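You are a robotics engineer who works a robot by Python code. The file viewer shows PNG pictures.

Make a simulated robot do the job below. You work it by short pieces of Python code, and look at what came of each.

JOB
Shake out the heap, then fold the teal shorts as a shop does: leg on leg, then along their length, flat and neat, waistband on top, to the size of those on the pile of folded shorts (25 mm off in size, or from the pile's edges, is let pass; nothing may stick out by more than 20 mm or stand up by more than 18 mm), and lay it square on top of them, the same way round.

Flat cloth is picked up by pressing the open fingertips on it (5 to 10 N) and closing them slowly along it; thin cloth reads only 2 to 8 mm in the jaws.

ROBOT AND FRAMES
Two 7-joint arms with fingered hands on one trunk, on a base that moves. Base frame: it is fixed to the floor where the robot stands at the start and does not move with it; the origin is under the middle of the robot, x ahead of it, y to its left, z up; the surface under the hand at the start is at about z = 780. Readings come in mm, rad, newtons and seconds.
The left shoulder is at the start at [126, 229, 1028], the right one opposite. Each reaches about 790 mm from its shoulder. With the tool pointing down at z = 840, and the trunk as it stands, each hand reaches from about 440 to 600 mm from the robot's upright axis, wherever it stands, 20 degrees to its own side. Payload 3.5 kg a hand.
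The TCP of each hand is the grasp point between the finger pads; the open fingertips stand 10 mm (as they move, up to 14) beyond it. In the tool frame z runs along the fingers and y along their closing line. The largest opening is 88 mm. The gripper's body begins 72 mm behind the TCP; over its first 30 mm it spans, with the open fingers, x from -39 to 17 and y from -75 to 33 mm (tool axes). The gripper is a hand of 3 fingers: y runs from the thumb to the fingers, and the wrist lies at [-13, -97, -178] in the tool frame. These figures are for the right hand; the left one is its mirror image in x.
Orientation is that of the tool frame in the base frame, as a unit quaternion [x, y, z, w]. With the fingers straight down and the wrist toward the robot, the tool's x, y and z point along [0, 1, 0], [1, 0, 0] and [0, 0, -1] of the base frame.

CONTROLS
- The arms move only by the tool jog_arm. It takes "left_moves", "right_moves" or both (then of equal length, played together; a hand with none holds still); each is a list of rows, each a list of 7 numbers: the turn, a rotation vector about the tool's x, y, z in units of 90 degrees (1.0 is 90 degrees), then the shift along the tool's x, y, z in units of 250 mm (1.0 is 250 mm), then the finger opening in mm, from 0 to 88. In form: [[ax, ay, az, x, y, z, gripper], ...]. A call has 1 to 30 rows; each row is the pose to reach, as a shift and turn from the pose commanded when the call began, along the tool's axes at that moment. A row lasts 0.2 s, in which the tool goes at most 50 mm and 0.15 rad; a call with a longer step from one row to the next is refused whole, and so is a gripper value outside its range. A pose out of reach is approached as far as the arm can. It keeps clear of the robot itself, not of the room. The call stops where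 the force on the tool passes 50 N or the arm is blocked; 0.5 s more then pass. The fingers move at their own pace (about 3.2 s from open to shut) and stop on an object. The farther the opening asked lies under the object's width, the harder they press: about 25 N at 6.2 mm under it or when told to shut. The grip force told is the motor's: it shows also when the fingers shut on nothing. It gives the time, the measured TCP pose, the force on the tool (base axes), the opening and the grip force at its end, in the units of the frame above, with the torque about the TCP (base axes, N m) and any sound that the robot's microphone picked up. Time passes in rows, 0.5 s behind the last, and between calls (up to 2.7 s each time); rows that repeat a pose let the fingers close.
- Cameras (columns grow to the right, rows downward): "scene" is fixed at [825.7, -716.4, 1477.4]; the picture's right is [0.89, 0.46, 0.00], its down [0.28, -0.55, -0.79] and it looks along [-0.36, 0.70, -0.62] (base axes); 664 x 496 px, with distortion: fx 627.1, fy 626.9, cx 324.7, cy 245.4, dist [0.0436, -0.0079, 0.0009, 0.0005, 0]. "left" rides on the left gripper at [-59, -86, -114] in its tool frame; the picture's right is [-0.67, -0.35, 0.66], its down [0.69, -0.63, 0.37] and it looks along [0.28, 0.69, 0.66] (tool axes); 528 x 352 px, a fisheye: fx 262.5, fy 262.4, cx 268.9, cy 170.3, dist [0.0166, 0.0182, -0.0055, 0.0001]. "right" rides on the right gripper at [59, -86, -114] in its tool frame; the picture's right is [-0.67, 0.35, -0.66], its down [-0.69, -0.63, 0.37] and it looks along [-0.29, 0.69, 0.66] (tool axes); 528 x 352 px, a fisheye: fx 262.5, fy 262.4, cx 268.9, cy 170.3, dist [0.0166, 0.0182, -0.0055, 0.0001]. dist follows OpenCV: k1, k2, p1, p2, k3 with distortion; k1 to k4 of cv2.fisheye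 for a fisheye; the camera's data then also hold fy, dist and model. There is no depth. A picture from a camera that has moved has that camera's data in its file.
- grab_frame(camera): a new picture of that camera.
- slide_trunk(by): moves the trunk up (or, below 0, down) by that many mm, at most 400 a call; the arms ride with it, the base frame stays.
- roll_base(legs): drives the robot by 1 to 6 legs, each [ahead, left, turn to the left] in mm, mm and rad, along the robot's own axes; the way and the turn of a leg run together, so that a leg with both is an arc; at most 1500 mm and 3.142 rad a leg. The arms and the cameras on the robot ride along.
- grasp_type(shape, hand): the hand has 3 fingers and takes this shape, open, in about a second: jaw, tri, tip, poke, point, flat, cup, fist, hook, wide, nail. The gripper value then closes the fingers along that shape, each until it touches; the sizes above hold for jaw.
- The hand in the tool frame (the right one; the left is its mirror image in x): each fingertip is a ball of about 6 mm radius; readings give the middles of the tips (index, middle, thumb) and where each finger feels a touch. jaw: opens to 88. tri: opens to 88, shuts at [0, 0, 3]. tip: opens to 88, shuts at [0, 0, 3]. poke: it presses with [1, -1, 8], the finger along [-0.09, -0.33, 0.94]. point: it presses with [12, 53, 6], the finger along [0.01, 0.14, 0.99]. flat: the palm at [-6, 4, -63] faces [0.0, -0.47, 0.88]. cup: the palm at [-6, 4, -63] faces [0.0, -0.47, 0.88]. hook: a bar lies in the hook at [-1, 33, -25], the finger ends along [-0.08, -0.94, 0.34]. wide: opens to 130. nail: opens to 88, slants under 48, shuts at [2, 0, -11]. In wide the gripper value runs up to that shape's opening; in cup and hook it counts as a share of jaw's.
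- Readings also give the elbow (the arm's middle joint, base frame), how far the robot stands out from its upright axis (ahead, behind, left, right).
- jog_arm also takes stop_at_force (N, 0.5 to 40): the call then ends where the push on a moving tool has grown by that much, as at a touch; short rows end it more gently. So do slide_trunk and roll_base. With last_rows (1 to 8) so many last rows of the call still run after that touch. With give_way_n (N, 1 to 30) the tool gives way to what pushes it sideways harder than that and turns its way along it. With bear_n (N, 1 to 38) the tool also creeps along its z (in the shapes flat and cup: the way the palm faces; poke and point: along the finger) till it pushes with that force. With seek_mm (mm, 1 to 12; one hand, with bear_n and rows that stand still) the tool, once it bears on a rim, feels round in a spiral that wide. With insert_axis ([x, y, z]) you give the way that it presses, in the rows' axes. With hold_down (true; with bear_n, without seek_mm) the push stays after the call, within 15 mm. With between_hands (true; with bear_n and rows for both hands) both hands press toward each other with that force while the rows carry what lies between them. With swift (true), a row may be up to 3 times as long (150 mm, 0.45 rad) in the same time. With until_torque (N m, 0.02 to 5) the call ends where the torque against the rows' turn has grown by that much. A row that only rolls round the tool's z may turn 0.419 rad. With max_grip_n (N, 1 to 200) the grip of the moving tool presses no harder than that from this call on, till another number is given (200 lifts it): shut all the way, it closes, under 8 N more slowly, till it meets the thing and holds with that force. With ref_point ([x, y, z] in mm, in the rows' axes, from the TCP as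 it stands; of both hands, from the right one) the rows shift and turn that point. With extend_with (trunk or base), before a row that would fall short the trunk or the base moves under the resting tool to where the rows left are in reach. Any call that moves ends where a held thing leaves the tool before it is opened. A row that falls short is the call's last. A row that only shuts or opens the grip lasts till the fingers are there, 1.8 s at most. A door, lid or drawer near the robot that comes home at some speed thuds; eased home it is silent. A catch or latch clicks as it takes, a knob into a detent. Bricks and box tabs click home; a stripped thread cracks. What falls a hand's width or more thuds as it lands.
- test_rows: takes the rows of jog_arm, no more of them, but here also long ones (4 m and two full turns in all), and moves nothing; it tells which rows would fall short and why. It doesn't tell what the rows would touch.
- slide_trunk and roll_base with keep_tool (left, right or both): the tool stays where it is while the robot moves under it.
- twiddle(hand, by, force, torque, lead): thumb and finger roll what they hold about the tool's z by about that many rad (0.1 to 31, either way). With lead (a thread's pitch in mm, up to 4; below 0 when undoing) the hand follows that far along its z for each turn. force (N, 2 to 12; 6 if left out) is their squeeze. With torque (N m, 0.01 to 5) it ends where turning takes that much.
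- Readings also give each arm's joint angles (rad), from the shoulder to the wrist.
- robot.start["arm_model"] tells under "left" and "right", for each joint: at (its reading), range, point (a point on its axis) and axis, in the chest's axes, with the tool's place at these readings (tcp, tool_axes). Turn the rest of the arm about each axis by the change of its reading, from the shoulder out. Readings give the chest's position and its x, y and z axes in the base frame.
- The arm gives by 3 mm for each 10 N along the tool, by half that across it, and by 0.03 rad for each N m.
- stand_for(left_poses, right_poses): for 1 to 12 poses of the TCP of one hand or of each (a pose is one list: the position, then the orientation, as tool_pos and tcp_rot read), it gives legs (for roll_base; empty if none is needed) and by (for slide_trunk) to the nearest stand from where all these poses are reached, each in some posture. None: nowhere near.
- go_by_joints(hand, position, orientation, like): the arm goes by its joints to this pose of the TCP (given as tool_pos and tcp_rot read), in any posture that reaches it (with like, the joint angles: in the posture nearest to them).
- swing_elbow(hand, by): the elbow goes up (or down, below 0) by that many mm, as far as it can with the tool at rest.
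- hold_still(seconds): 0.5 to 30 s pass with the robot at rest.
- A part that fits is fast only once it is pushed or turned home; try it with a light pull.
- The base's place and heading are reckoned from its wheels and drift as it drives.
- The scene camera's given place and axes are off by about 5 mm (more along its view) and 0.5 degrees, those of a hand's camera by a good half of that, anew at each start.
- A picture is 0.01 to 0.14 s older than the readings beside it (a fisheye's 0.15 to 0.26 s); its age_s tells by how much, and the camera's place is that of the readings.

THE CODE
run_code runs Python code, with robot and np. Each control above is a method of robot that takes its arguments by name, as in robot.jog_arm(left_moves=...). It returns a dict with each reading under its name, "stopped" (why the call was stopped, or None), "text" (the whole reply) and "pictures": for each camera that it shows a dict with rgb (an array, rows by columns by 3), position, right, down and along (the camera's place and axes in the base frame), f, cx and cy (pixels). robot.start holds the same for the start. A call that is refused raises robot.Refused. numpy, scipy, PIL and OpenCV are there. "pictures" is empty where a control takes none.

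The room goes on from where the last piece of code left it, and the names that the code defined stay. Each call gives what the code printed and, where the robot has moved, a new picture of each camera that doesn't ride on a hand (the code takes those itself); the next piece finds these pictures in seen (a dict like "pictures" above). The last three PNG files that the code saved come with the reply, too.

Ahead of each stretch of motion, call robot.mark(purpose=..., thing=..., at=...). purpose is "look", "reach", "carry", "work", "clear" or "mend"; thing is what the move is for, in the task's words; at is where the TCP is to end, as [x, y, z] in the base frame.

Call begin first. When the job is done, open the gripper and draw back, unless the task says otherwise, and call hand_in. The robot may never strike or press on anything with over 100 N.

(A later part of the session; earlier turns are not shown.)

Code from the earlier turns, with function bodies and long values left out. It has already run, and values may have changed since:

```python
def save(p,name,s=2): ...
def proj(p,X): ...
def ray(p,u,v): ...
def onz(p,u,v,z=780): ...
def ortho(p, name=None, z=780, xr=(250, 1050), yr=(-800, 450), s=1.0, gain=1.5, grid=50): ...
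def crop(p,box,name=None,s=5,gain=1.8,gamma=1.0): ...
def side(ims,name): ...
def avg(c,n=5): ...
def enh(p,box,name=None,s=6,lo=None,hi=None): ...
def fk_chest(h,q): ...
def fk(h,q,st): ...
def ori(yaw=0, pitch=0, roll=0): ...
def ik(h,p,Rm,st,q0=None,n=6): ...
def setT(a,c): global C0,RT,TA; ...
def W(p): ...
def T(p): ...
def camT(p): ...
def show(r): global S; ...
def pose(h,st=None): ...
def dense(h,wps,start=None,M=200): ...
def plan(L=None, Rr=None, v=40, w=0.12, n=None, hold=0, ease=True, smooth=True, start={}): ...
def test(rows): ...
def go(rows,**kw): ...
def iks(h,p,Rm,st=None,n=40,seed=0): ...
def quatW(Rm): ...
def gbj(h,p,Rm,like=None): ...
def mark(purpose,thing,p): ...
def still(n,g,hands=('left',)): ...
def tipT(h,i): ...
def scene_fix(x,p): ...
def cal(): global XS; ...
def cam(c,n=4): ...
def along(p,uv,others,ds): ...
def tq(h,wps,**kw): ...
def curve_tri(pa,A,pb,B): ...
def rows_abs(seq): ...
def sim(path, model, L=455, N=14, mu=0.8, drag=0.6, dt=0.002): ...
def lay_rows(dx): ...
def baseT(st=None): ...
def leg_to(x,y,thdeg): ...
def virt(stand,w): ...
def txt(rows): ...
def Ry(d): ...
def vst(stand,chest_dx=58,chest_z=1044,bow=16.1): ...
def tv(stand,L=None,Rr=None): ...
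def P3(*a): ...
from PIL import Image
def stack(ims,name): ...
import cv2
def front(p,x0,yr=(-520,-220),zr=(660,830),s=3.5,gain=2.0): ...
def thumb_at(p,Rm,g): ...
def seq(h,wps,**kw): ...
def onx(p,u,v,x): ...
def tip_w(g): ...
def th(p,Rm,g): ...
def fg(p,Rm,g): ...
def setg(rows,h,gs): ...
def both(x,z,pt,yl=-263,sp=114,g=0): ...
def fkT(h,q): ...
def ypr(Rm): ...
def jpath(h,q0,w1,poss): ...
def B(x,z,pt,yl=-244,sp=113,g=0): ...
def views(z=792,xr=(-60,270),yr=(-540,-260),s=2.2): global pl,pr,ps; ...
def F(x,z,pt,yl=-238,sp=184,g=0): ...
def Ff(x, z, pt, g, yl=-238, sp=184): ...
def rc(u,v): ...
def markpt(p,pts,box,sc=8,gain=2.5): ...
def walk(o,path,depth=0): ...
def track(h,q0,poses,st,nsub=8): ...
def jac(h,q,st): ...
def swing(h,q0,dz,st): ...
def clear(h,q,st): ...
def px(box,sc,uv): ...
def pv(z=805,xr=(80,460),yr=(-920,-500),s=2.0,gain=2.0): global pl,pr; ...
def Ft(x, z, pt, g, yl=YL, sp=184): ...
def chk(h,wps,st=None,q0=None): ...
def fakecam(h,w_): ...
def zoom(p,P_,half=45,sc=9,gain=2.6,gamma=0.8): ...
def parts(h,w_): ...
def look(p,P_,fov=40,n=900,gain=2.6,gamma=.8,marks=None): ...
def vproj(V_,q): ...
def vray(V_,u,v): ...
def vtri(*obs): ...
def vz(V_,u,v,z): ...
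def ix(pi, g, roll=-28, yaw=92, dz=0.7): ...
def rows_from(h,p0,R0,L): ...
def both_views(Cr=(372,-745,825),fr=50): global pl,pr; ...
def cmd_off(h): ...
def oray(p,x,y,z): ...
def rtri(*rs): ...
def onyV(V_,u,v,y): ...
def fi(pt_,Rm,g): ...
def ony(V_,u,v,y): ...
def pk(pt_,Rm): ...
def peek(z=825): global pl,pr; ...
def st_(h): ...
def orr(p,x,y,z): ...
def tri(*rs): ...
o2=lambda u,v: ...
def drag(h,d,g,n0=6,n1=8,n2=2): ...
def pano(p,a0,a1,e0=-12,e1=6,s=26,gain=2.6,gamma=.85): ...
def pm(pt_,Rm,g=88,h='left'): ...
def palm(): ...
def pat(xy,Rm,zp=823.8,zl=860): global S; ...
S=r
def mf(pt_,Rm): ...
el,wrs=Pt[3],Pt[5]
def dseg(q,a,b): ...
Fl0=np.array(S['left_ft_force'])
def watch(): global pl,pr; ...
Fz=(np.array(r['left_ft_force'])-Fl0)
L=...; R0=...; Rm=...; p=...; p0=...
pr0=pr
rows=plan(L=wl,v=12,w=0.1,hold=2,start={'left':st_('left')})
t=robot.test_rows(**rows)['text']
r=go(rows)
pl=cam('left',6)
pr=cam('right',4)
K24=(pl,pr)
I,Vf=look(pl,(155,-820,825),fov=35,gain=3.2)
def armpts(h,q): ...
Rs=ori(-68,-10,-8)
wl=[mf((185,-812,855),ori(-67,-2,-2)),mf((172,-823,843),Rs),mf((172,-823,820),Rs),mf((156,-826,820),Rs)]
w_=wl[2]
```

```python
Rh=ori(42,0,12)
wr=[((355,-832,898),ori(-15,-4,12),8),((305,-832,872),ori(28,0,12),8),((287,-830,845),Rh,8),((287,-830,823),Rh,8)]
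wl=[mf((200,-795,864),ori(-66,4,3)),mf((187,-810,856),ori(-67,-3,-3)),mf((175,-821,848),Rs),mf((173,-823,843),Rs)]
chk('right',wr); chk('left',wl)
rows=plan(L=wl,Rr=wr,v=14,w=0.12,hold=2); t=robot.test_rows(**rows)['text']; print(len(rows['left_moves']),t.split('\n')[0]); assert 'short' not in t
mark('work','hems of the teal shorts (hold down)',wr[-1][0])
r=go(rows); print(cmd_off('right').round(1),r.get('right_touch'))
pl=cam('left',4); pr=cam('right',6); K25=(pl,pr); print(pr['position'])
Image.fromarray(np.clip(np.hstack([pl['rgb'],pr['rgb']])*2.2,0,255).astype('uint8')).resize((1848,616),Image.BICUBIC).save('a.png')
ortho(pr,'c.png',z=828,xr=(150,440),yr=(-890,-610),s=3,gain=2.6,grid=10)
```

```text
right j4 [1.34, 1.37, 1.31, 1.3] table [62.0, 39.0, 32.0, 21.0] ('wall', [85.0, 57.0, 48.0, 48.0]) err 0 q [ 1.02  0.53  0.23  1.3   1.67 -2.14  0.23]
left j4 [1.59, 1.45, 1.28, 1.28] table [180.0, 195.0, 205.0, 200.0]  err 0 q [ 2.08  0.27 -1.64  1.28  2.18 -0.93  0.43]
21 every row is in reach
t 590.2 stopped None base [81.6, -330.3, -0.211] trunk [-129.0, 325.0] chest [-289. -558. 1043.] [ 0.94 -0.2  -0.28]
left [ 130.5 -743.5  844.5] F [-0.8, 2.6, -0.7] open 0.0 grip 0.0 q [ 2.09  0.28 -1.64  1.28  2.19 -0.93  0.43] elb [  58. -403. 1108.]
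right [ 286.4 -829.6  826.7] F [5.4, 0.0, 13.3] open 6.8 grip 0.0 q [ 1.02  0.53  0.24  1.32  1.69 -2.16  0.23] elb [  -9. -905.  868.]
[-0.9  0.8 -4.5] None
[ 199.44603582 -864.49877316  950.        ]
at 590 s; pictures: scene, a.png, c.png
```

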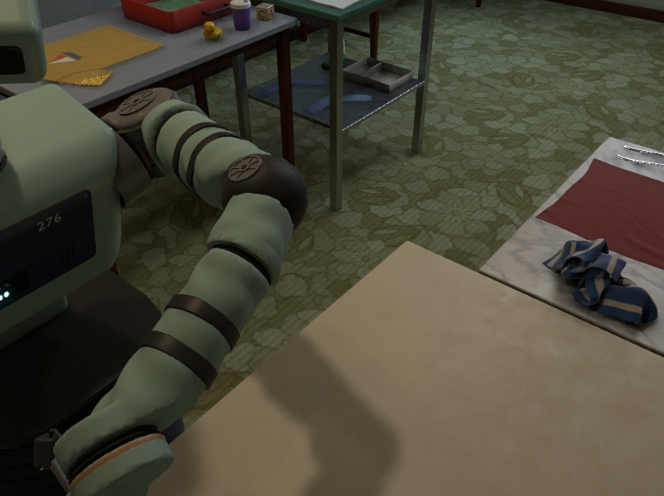

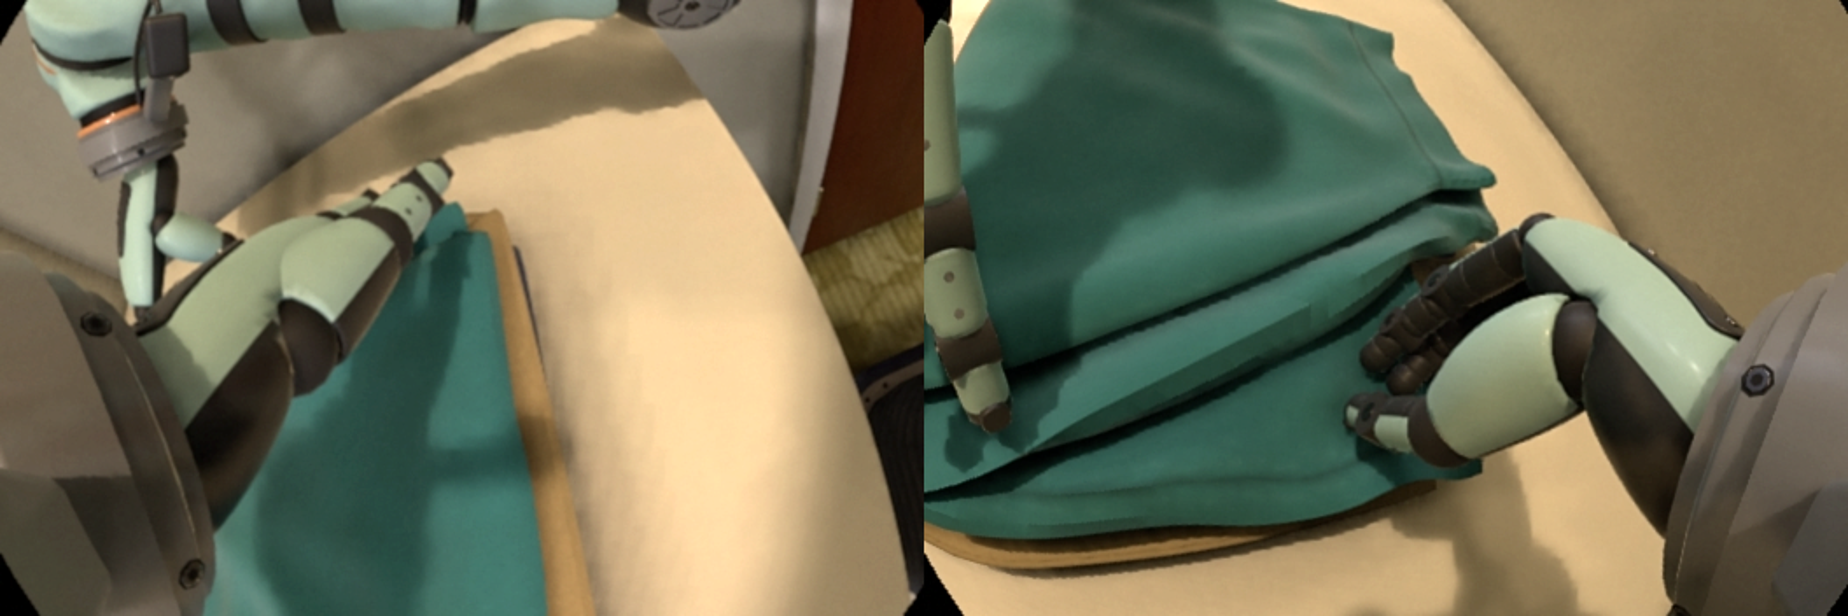

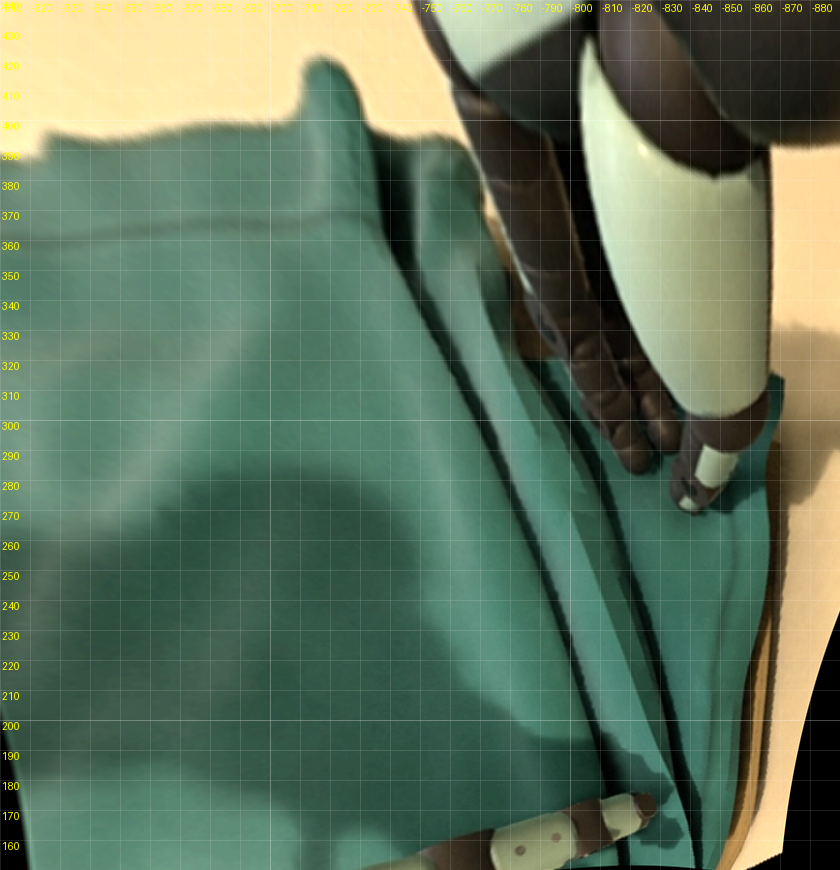

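```python
Fl0=np.array(S['left_ft_force'])
wl=[mf((175,-826,830),Rs),mf((175,-826,818),Rs)]
rows=plan(L=wl,v=4.5,w=0.1,hold=2); t=robot.test_rows(**rows)['text']; assert 'short' not in t
mark('work','lower layer of the teal shorts (draw flush)',mf((161,-829,818),Rs)[0])
r=go(rows); p,Rm=pose('left'); Fz=np.array(r['left_ft_force'])-Fl0; print(Fz,[(p+Rm@np.array(q)).round(1) for q in r['left_fingertips']],r.get('left_touch'),cmd_off('left').round(1))
pr1=cam('right',4)
p0,R0=st_('left'); dz=0 if Fz[2]>4 else -2
L=[(p0+np.array([-1,-0.2,0])*d+np.array([0,0,dz]),R0,88) for d in (0,1,3,5.5,8,10.5,12.5,14,14,14)]
r=go(rows_from('left',p0,R0,L)); p,Rm=pose('left'); print(np.array(r['left_ft_force'])-Fl0,[(p+Rm@np.array(q)).round(1) for q in r['left_fingertips']],r.get('left_touch'))
pr=cam('right',4)
Image.fromarray(np.hstack([np.array(ortho(p,None,z=828,xr=(130,440),yr=(-890,-690),s=3,gain=2.6,grid=10)) for p in (K25[1],pr1,pr)])).save('a.png')
```

```text
t 592.7 stopped None base [81.6, -330.3, -0.211] trunk [-129.0, 325.0] chest [-289. -558. 1043.] [ 0.94 -0.2  -0.28]
left [ 133.7 -745.5  820.4] F [-1.0, 4.1, 4.7] open 0.0 grip 0.1 q [ 2.04  0.25 -1.66  1.27  2.13 -0.87  0.42] elb [  60. -405. 1092.]
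right [ 286.1 -830.1  826.8] F [4.8, -1.2, 12.6] open 6.8 grip 0.0 q [ 1.02  0.53  0.24  1.32  1.69 -2.16  0.23] elb [  -9. -905.  868.]
[-0.2  1.5  5.4] [array([ 158.5, -825. ,  829.1]), array([ 176.4, -827. ,  822.1]), array([ 127.2, -806. ,  856.8])] None [-0.5 -0.4 -3. ]
t 595.0 stopped None base [81.6, -330.3, -0.211] trunk [-129.0, 325.0] chest [-289. -557. 1043.] [ 0.94 -0.2  -0.28]
left [ 120.6 -748.2  820.8] F [3.1, 1.8, 5.4] open 0.0 grip 0.0 q [ 2.06  0.26 -1.68  1.32  2.09 -0.84  0.48] elb [  58. -406. 1099.]
right [ 286.  -829.9  827.2] F [5.8, -0.5, 13.9] open 9.0 grip 0.1 q [ 1.02  0.53  0.24  1.32  1.69 -2.16  0.23] elb [  -9. -905.  868.]
[ 3.9 -0.8  6.1] [array([ 145.7, -827.5,  829.8]), array([ 163.3, -828.8,  821.7]), array([ 114.2, -808.6,  857.3])] None
at 595 s; pictures: scene, a.png
```

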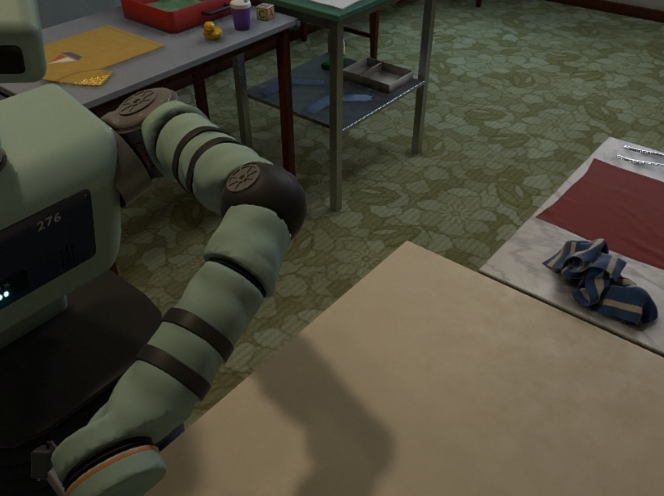

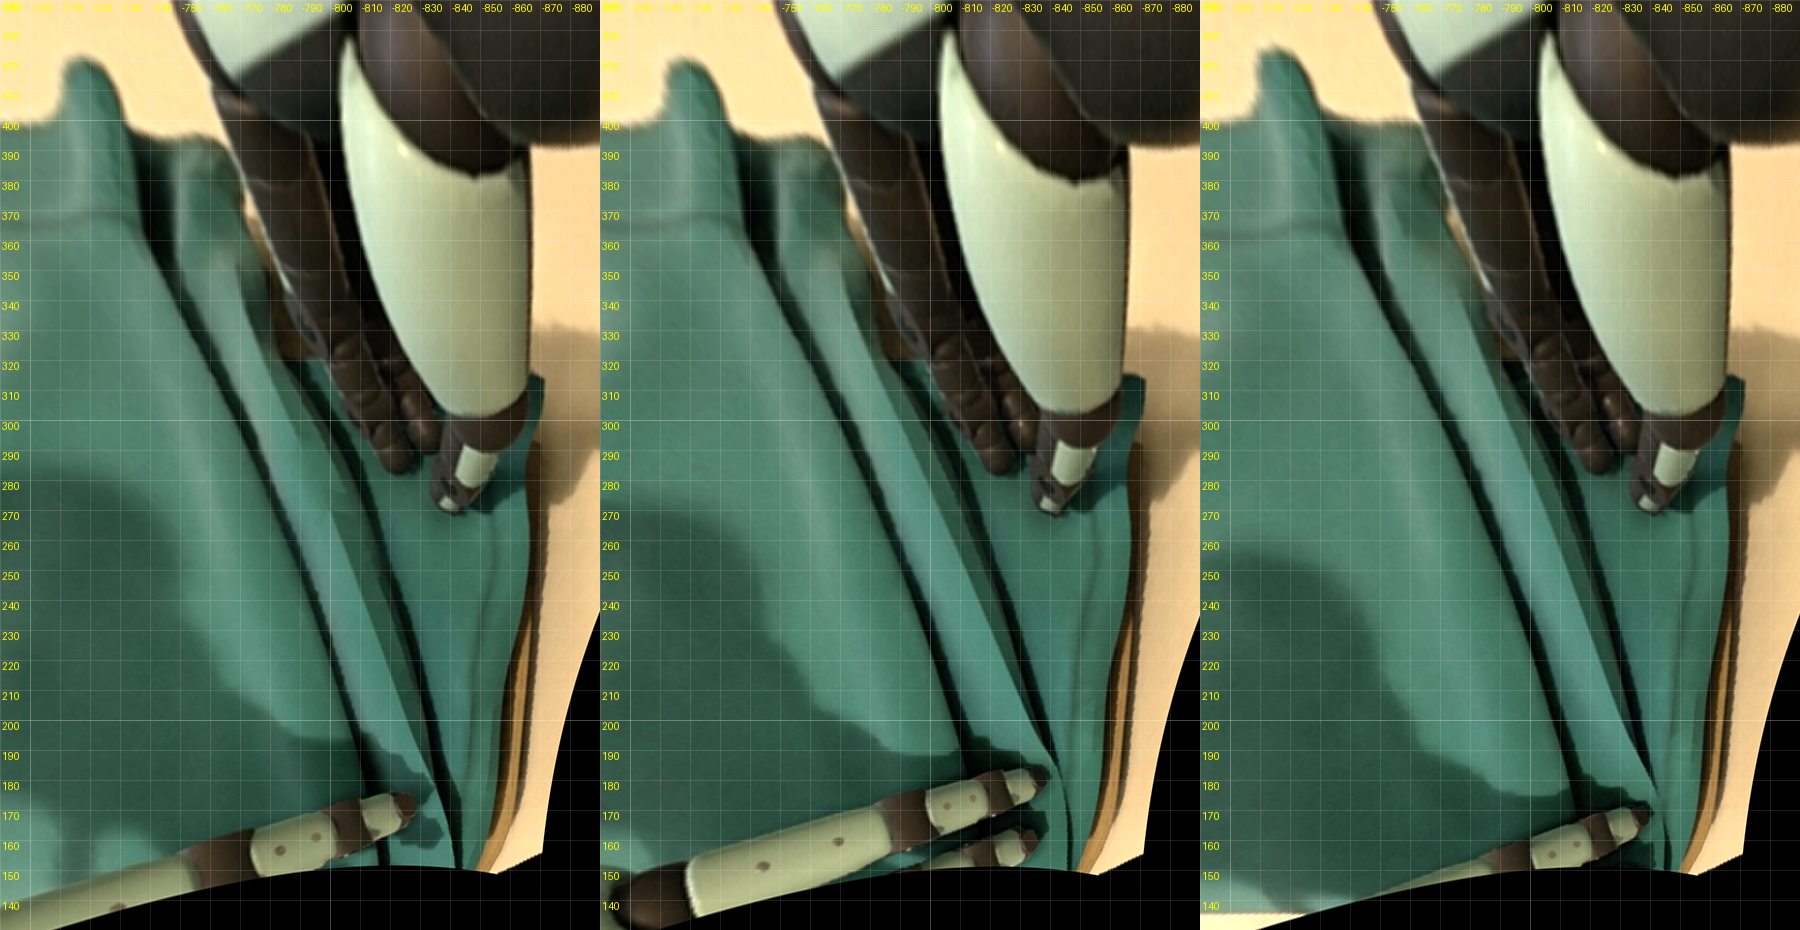

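```python
pr=cam('right',12); K26=pr
out=[]
for p in (K25[1],pr):
    I,Vg=look(p,(375,-745,825),fov=22,n=850,gain=3.4,gamma=1.0); a=np.array(I).astype(float)
    g=a[...,1]; bl=cv2.GaussianBlur(g,(0,0),30); e=np.clip(128+3.2*(cv2.GaussianBlur(g,(0,0),2.5)-bl),0,255)
    out.append(np.vstack([a,np.repeat(e[...,None],3,2)]))
Image.fromarray(np.hstack(out).astype('uint8')).save('a.png')
```

```text
at 595 s; pictures: a.png
```

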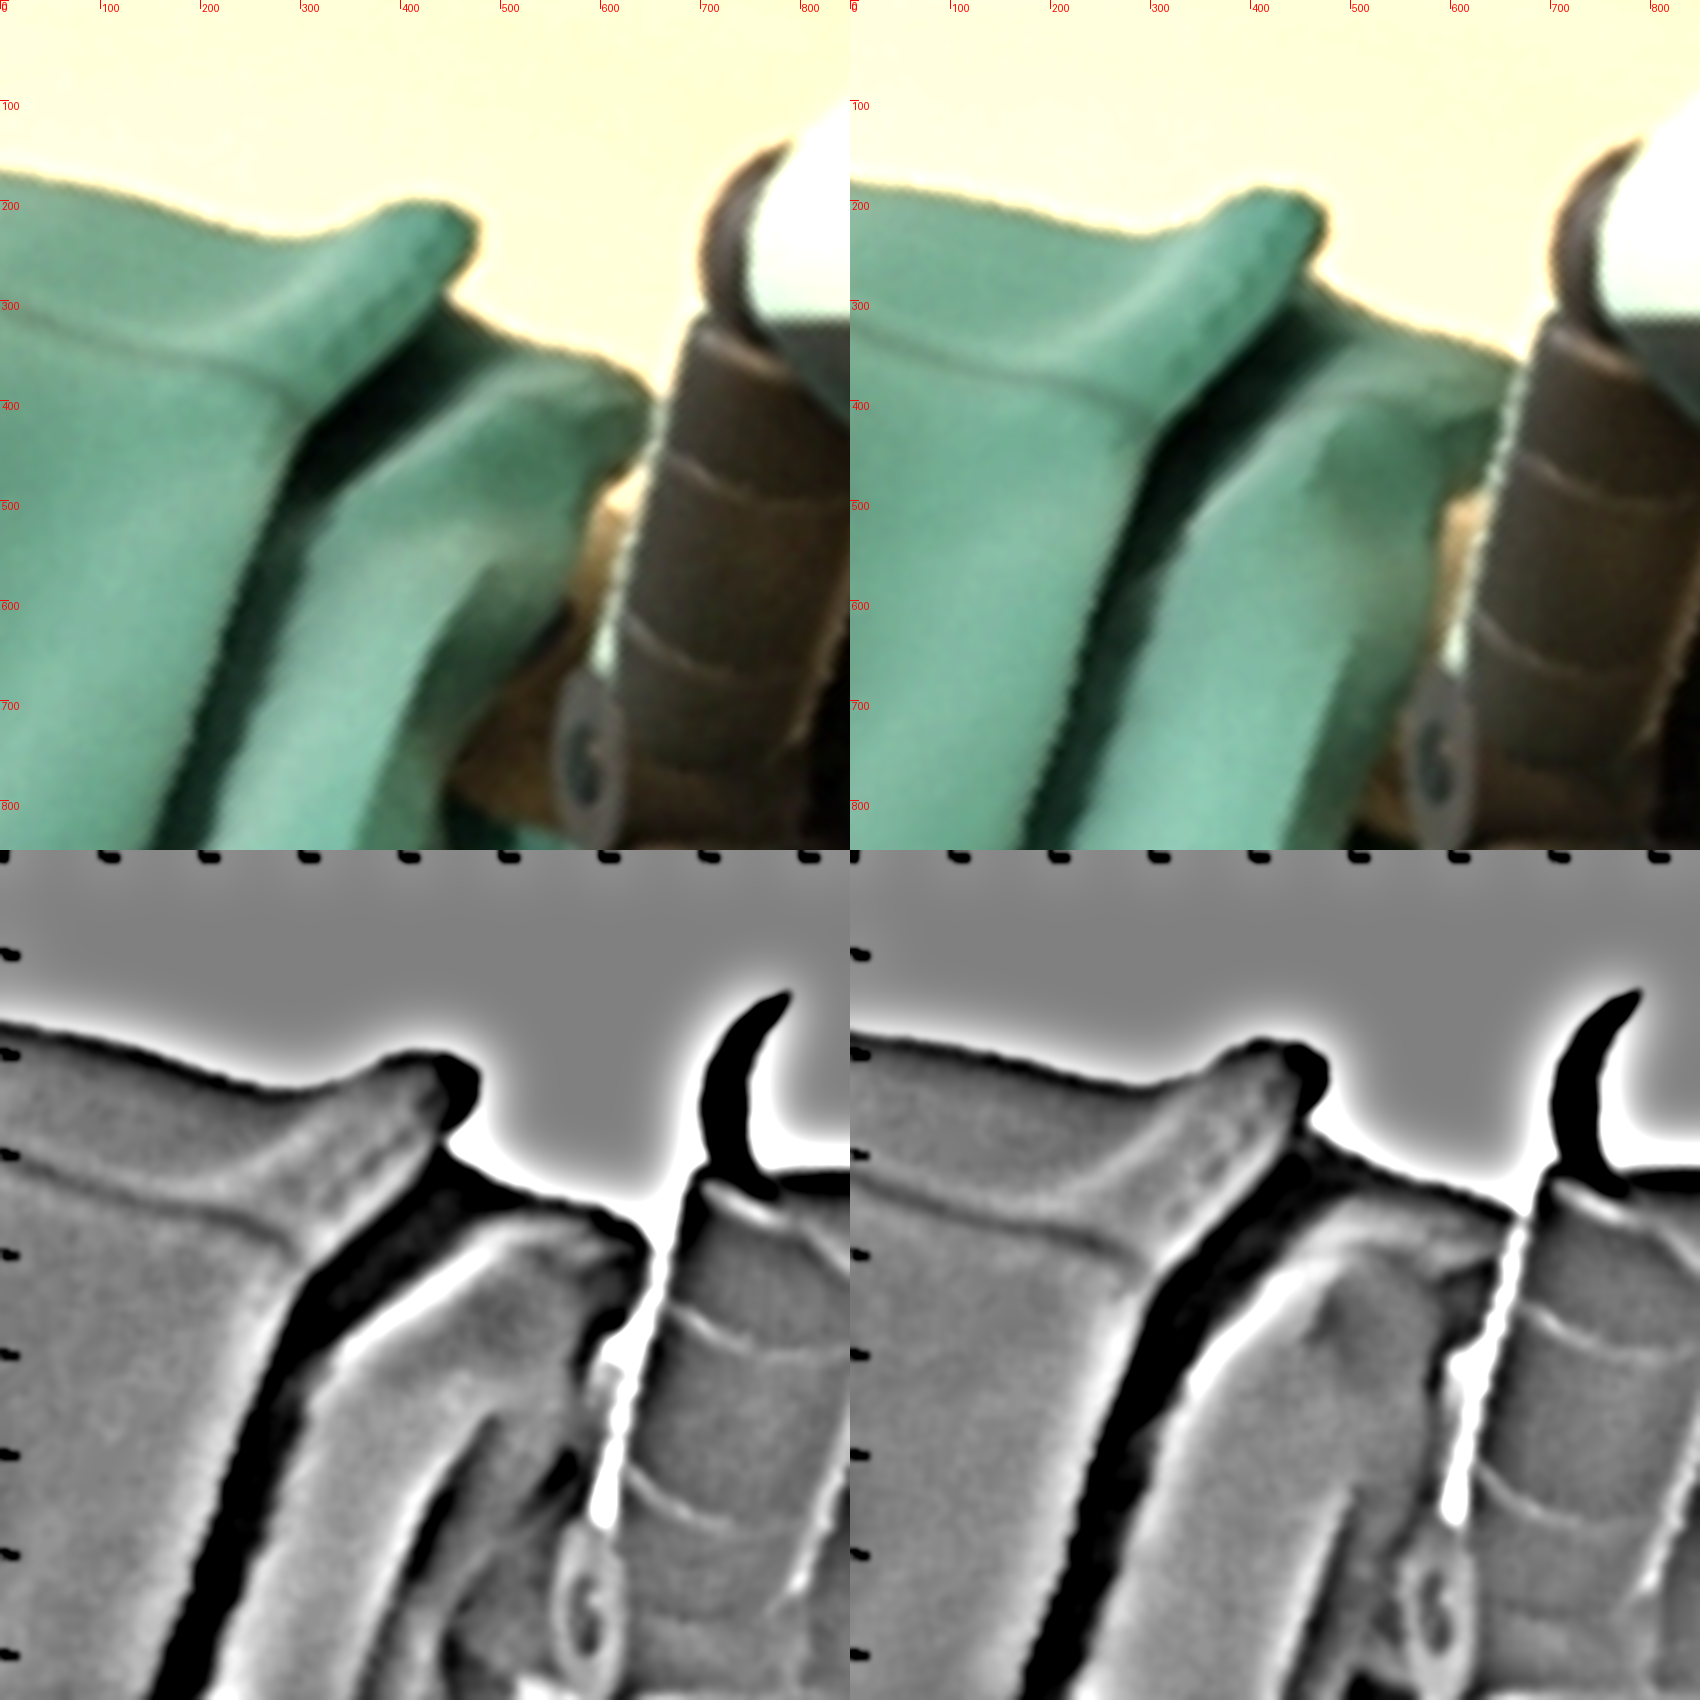

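```python
p0,R0=st_('left')
L=[(p0+np.array([-1,-0.1,0])*d,R0,88) for d in (1,3,5.5,8,10.5,12,12,12)]
r=go(rows_from('left',p0,R0,L)); p,Rm=pose('left'); print(np.array(r['left_ft_force'])-Fl0,[(p+Rm@np.array(q)).round(1) for q in r['left_fingertips']],r.get('left_touch'))
pr=cam('right',12); pl=cam('left',4); K27=(pl,pr)
out=[]
for p in (K26,pr):
    I,Vg=look(p,(375,-745,825),fov=22,n=850,gain=3.4,gamma=1.0); out.append(np.array(I))
Image.fromarray(np.hstack(out).astype('uint8')).save('a.png')
Image.fromarray(np.hstack([np.array(ortho(p,None,z=828,xr=(110,440),yr=(-890,-610),s=3,gain=2.6,grid=10)) for p in (K26,pr)])).save('b.png')
ortho(pl,'c.png',z=823,xr=(90,260),yr=(-870,-640),s=4,gain=3,grid=10); print(pl['position'])
```

```text
t 596.9 stopped None base [81.6, -330.4, -0.211] trunk [-129.0, 325.0] chest [-289. -558. 1043.] [ 0.94 -0.2  -0.28]
left [ 107.1 -749.4  820.3] F [0.6, 1.0, 1.6] open 0.0 grip 0.1 q [ 2.08  0.26 -1.69  1.37  2.07 -0.82  0.53] elb [  58. -407. 1105.]
right [ 285.9 -830.4  826.7] F [4.1, -0.8, 13.7] open 10.1 grip 0.0 q [ 1.02  0.53  0.24  1.32  1.69 -2.16  0.23] elb [ -10. -905.  868.]
[ 1.4 -1.6  2.3] [array([ 131.8, -828.9,  828.9]), array([ 148.8, -829.3,  821.1]), array([ 100.4, -809.9,  856.5])] None
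[  44.33786525 -703.43398674  953.        ]
at 597 s; pictures: scene, a.png, b.png, c.png
```

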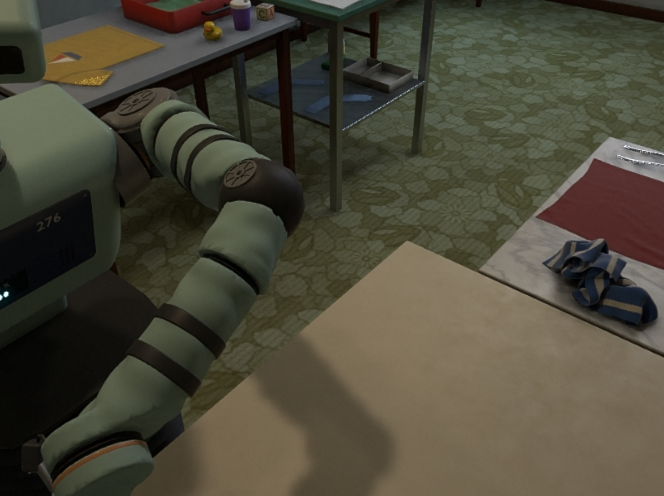

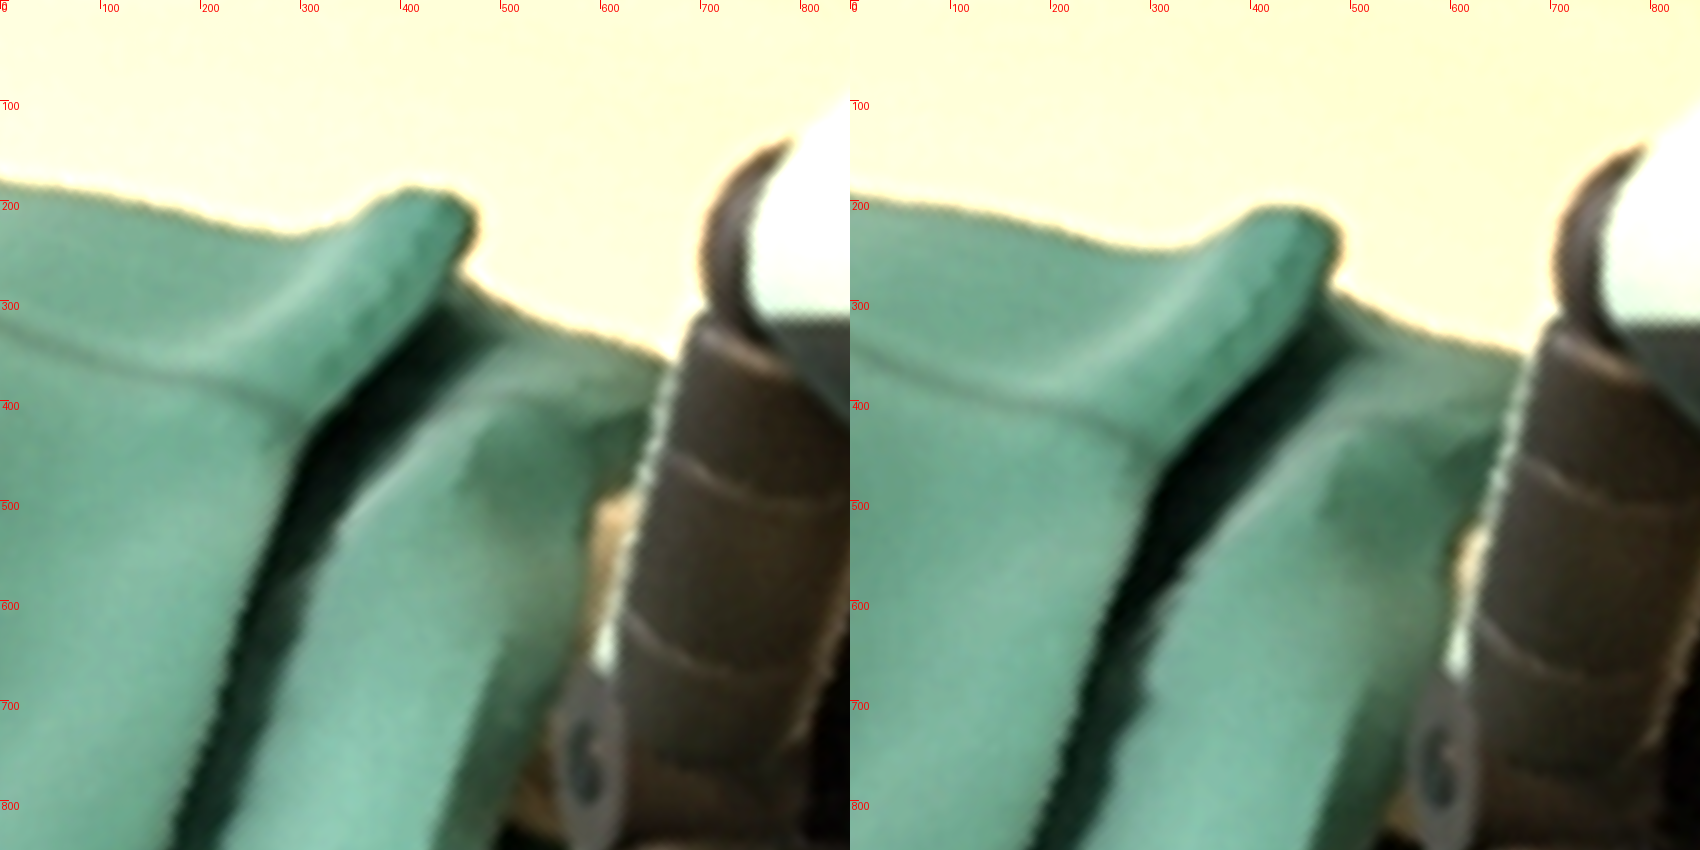

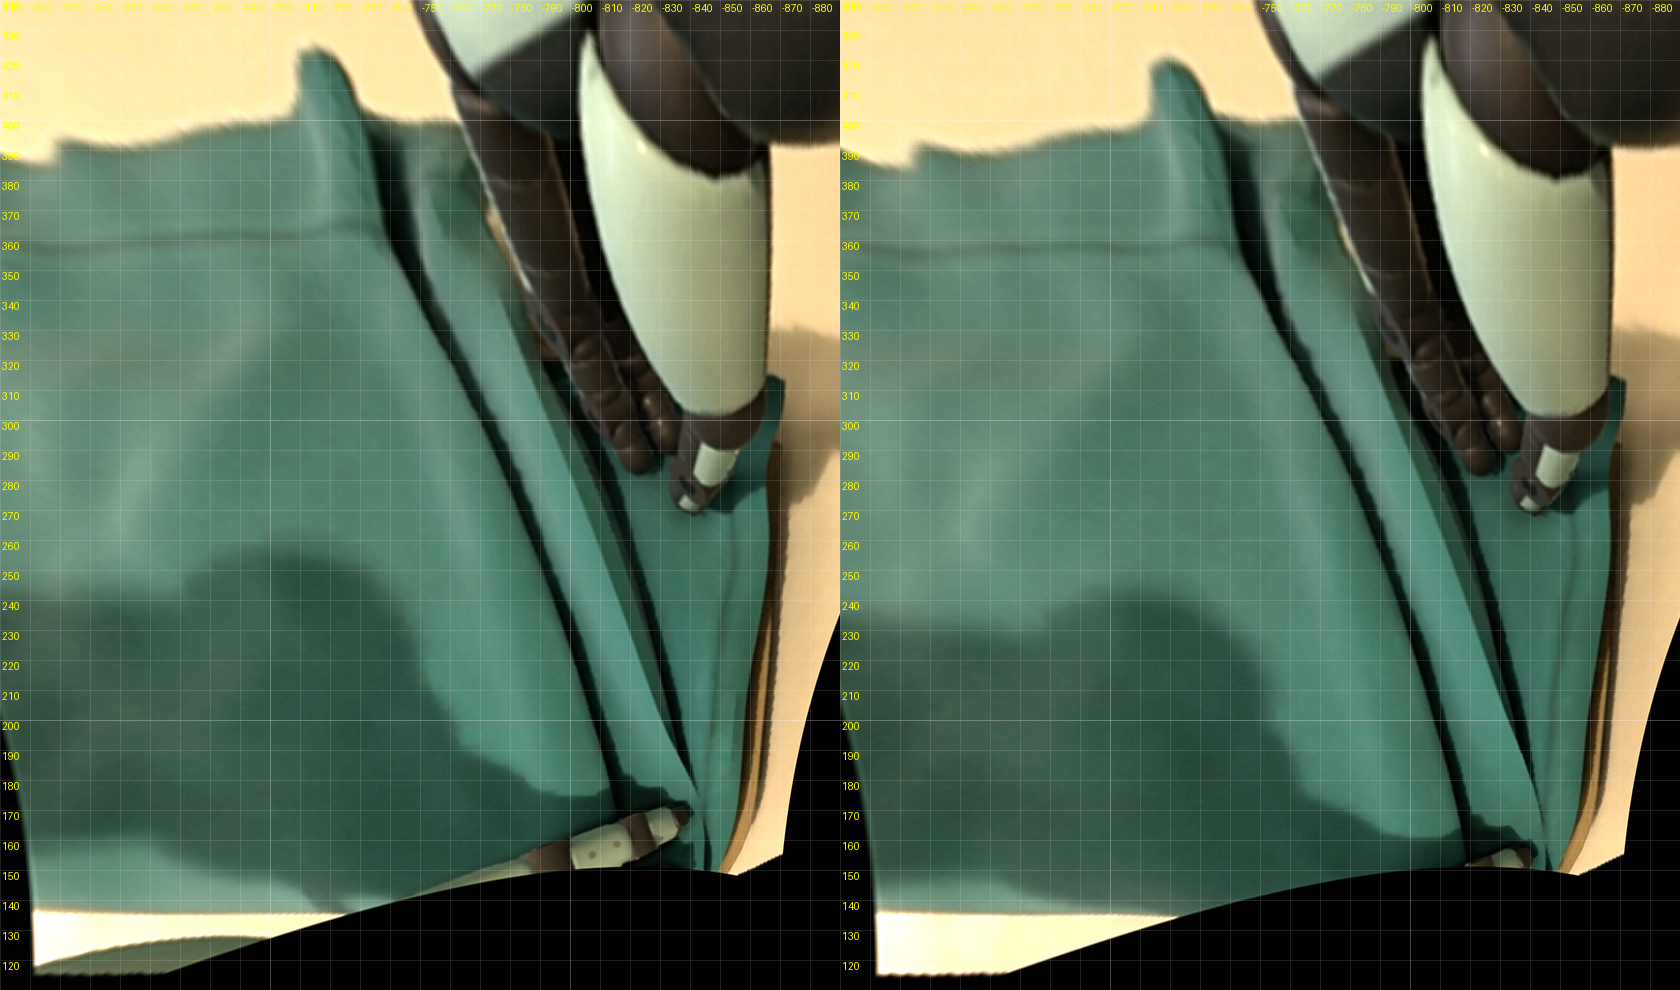

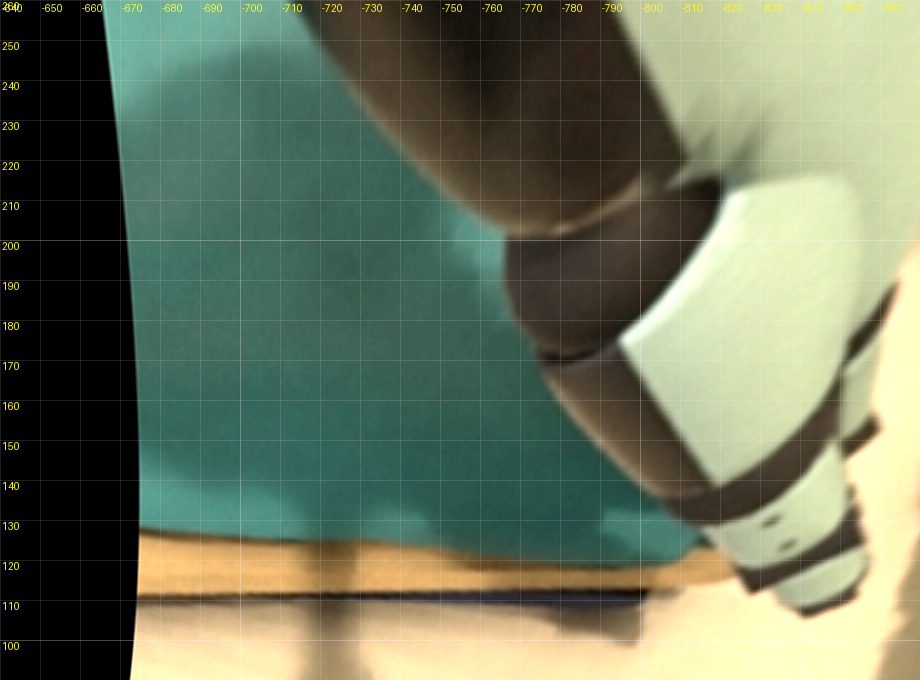

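```python
p0,R0=st_('right')
L=[(p0+np.array([0,0,-1.]),R0,8)]+[(p0+np.array([d,0,-1.5]),R0,8) for d in (0,1,3,5.5,8,10,11,11,11)]
mark('work','hems of the teal shorts (draw flush)',L[-1][0])
r=go(rows_from('right',p0,R0,L)); print(np.array(r['left_ft_force'])-Fl0,r['right_fingertips'])
pr=cam('right',8); pl=cam('left',4); K28=(pl,pr)
Image.fromarray(np.hstack([np.array(ortho(p,None,z=820,xr=(130,440),yr=(-890,-610),s=3,gain=2.6,grid=10)) for p in (K27[1],pr)])).save('b.png')
Image.fromarray(np.hstack([np.array(ortho(p,None,z=823,xr=(90,200),yr=(-870,-660),s=4,gain=3,grid=10)) for p in (K27[0],pl)])).save('c.png')
```

```text
t 599.5 stopped None base [81.6, -330.4, -0.211] trunk [-129.0, 325.0] chest [-290. -558. 1043.] [ 0.94 -0.2  -0.28]
left [ 106.3 -749.   820.4] F [-0.3, 2.7, 1.7] open 0.0 grip 0.1 q [ 2.08  0.26 -1.69  1.37  2.07 -0.83  0.53] elb [  58. -407. 1104.]
right [ 295.8 -829.7  826.3] F [-1.4, -1.5, 16.0] open 8.6 grip 0.1 q [ 1.05  0.53  0.23  1.25  1.66 -2.13  0.19] elb [  -2. -900.  875.]
[0.5 0.1 2.4] [[5.4, 10.6, 3.7], [-9.7, 8.6, 2.0], [-0.7, -9.2, 2.6]]
at 600 s; pictures: scene, b.png, c.png
```

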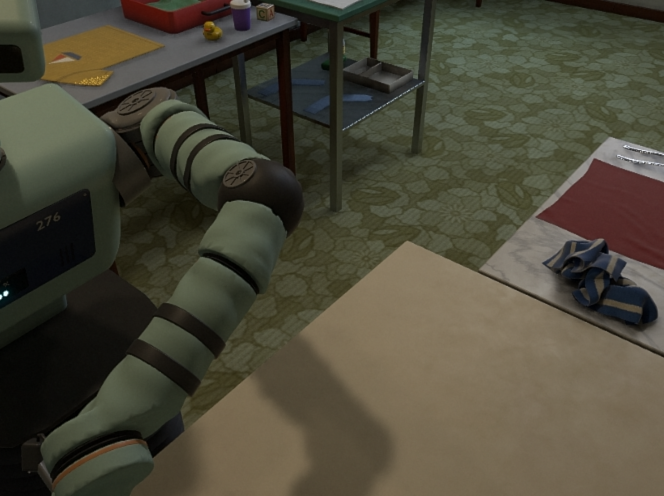

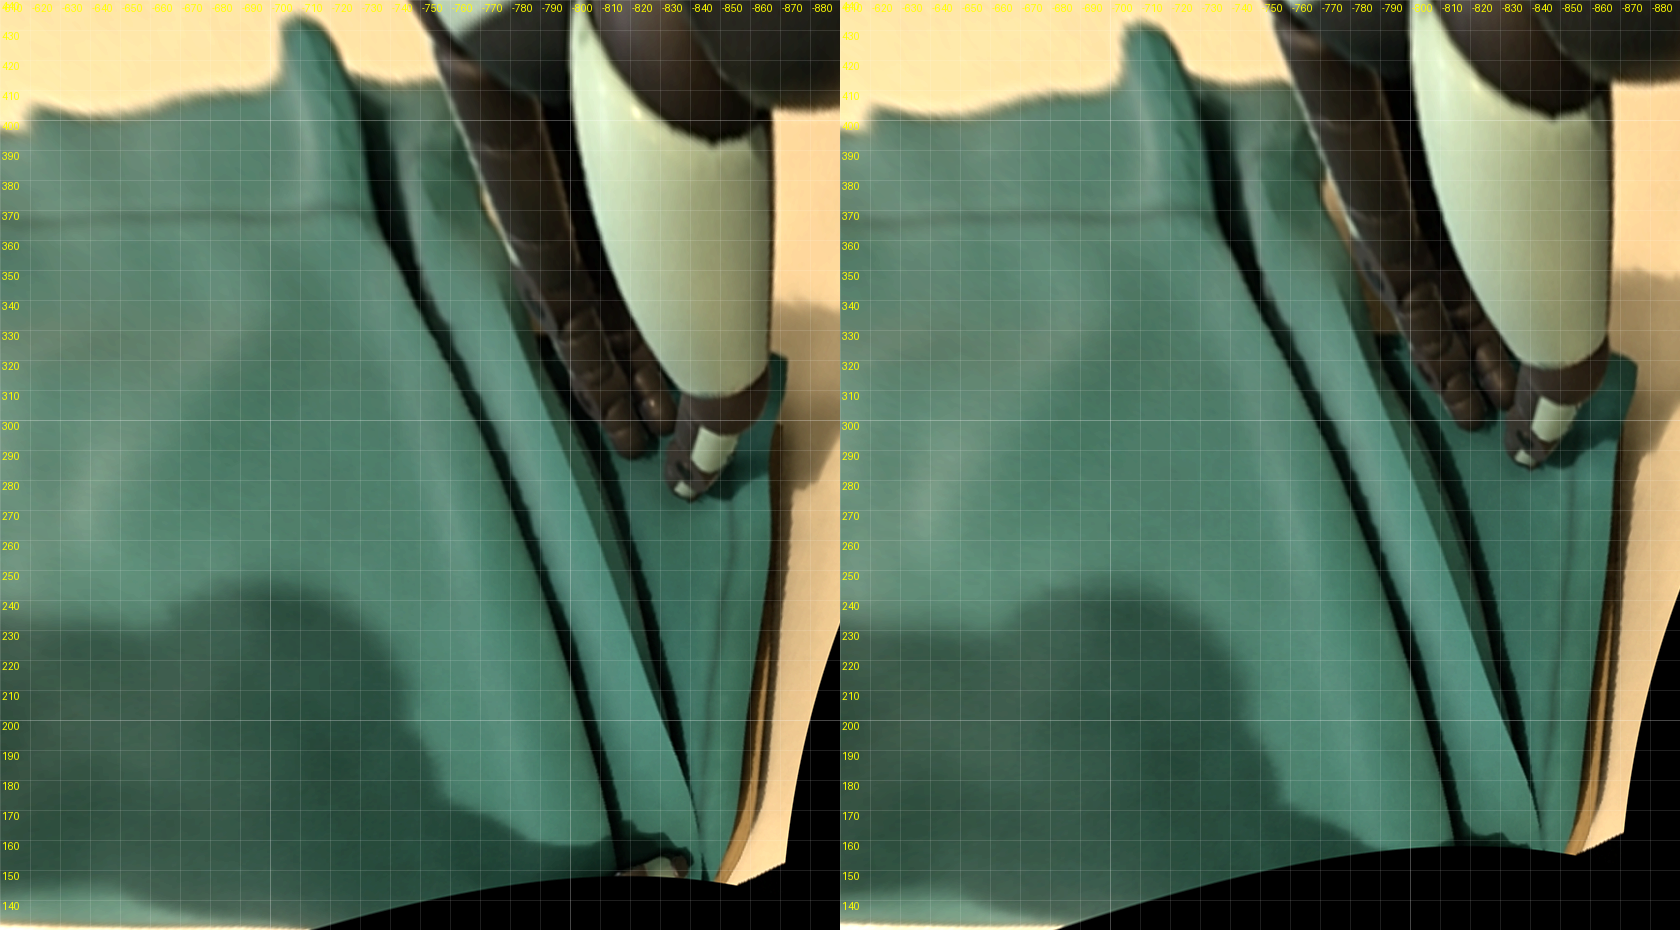

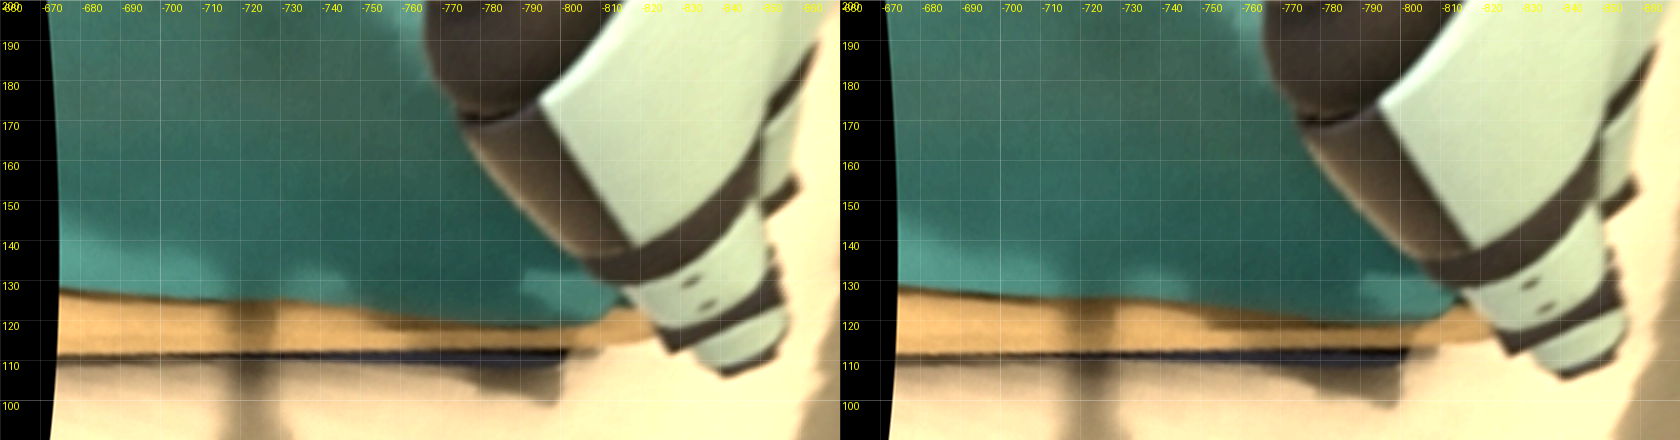

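```python
pR,RR_=st_('right'); pL,RL_=st_('left')
wpost=(np.array([392,-815,905.]),ori(-62,-8,12),8)
wr=[(pR+np.array([0,0,28]),RR_,8),((335,-830,890),ori(10,-2,12),8),((372,-820,902),ori(-35,-6,12),8),wpost]
wl=[mf((150,-828,846),Rs),mf((175,-805,860),ori(-67,-2,-2)),mf((195,-785,868),ori(-66,4,3)),mf((200,-780,870),ori(-66,5,4))]
rows=plan(L=wl,Rr=wr,v=16,w=0.13,hold=3,start={'left':(pL,RL_),'right':(pR,RR_)}); t=robot.test_rows(**rows)['text']; print(len(rows['left_moves'])); assert 'short' not in t
mark('look','far edge of the teal shorts against the pile',wpost[0])
r=go(rows)
_=cam('right',3); pr=cam('right',6); pl=cam('left',6); K29=(pl,pr); print(pr['position'],pl['position'])
Image.fromarray(np.vstack([np.array(ortho(p,None,z=815,xr=(300,440),yr=(-890,-610),s=4,gain=2.6,grid=10)) for p in (K24[1],pr)])).save('a.png')
ortho(pl,'c.png',z=823,xr=(90,260),yr=(-870,-600),s=4,gain=3,grid=10)
```

```text
21
t 604.3 stopped None base [81.6, -330.3, -0.211] trunk [-129.0, 325.0] chest [-287. -558. 1044.] [ 0.94 -0.2  -0.28]
left [ 159.2 -701.4  846.9] F [0.0, 0.6, -1.0] open 0.0 grip 0.0 q [ 2.19  0.48 -1.85  1.66  1.44 -0.51  0.91] elb [  56. -350. 1153.]
right [ 394.2 -815.1  904. ] F [2.5, 0.5, 1.3] open 7.9 grip 0.0 q [ 1.45  0.37  0.04  0.98  0.69 -2.23  1.96] elb [  60. -814.  961.]
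[ 392.55062609 -740.05574517 1038.8       ] [  60.78724475 -641.81696057  949.3       ]
at 604 s; pictures: scene, a.png, c.png
```

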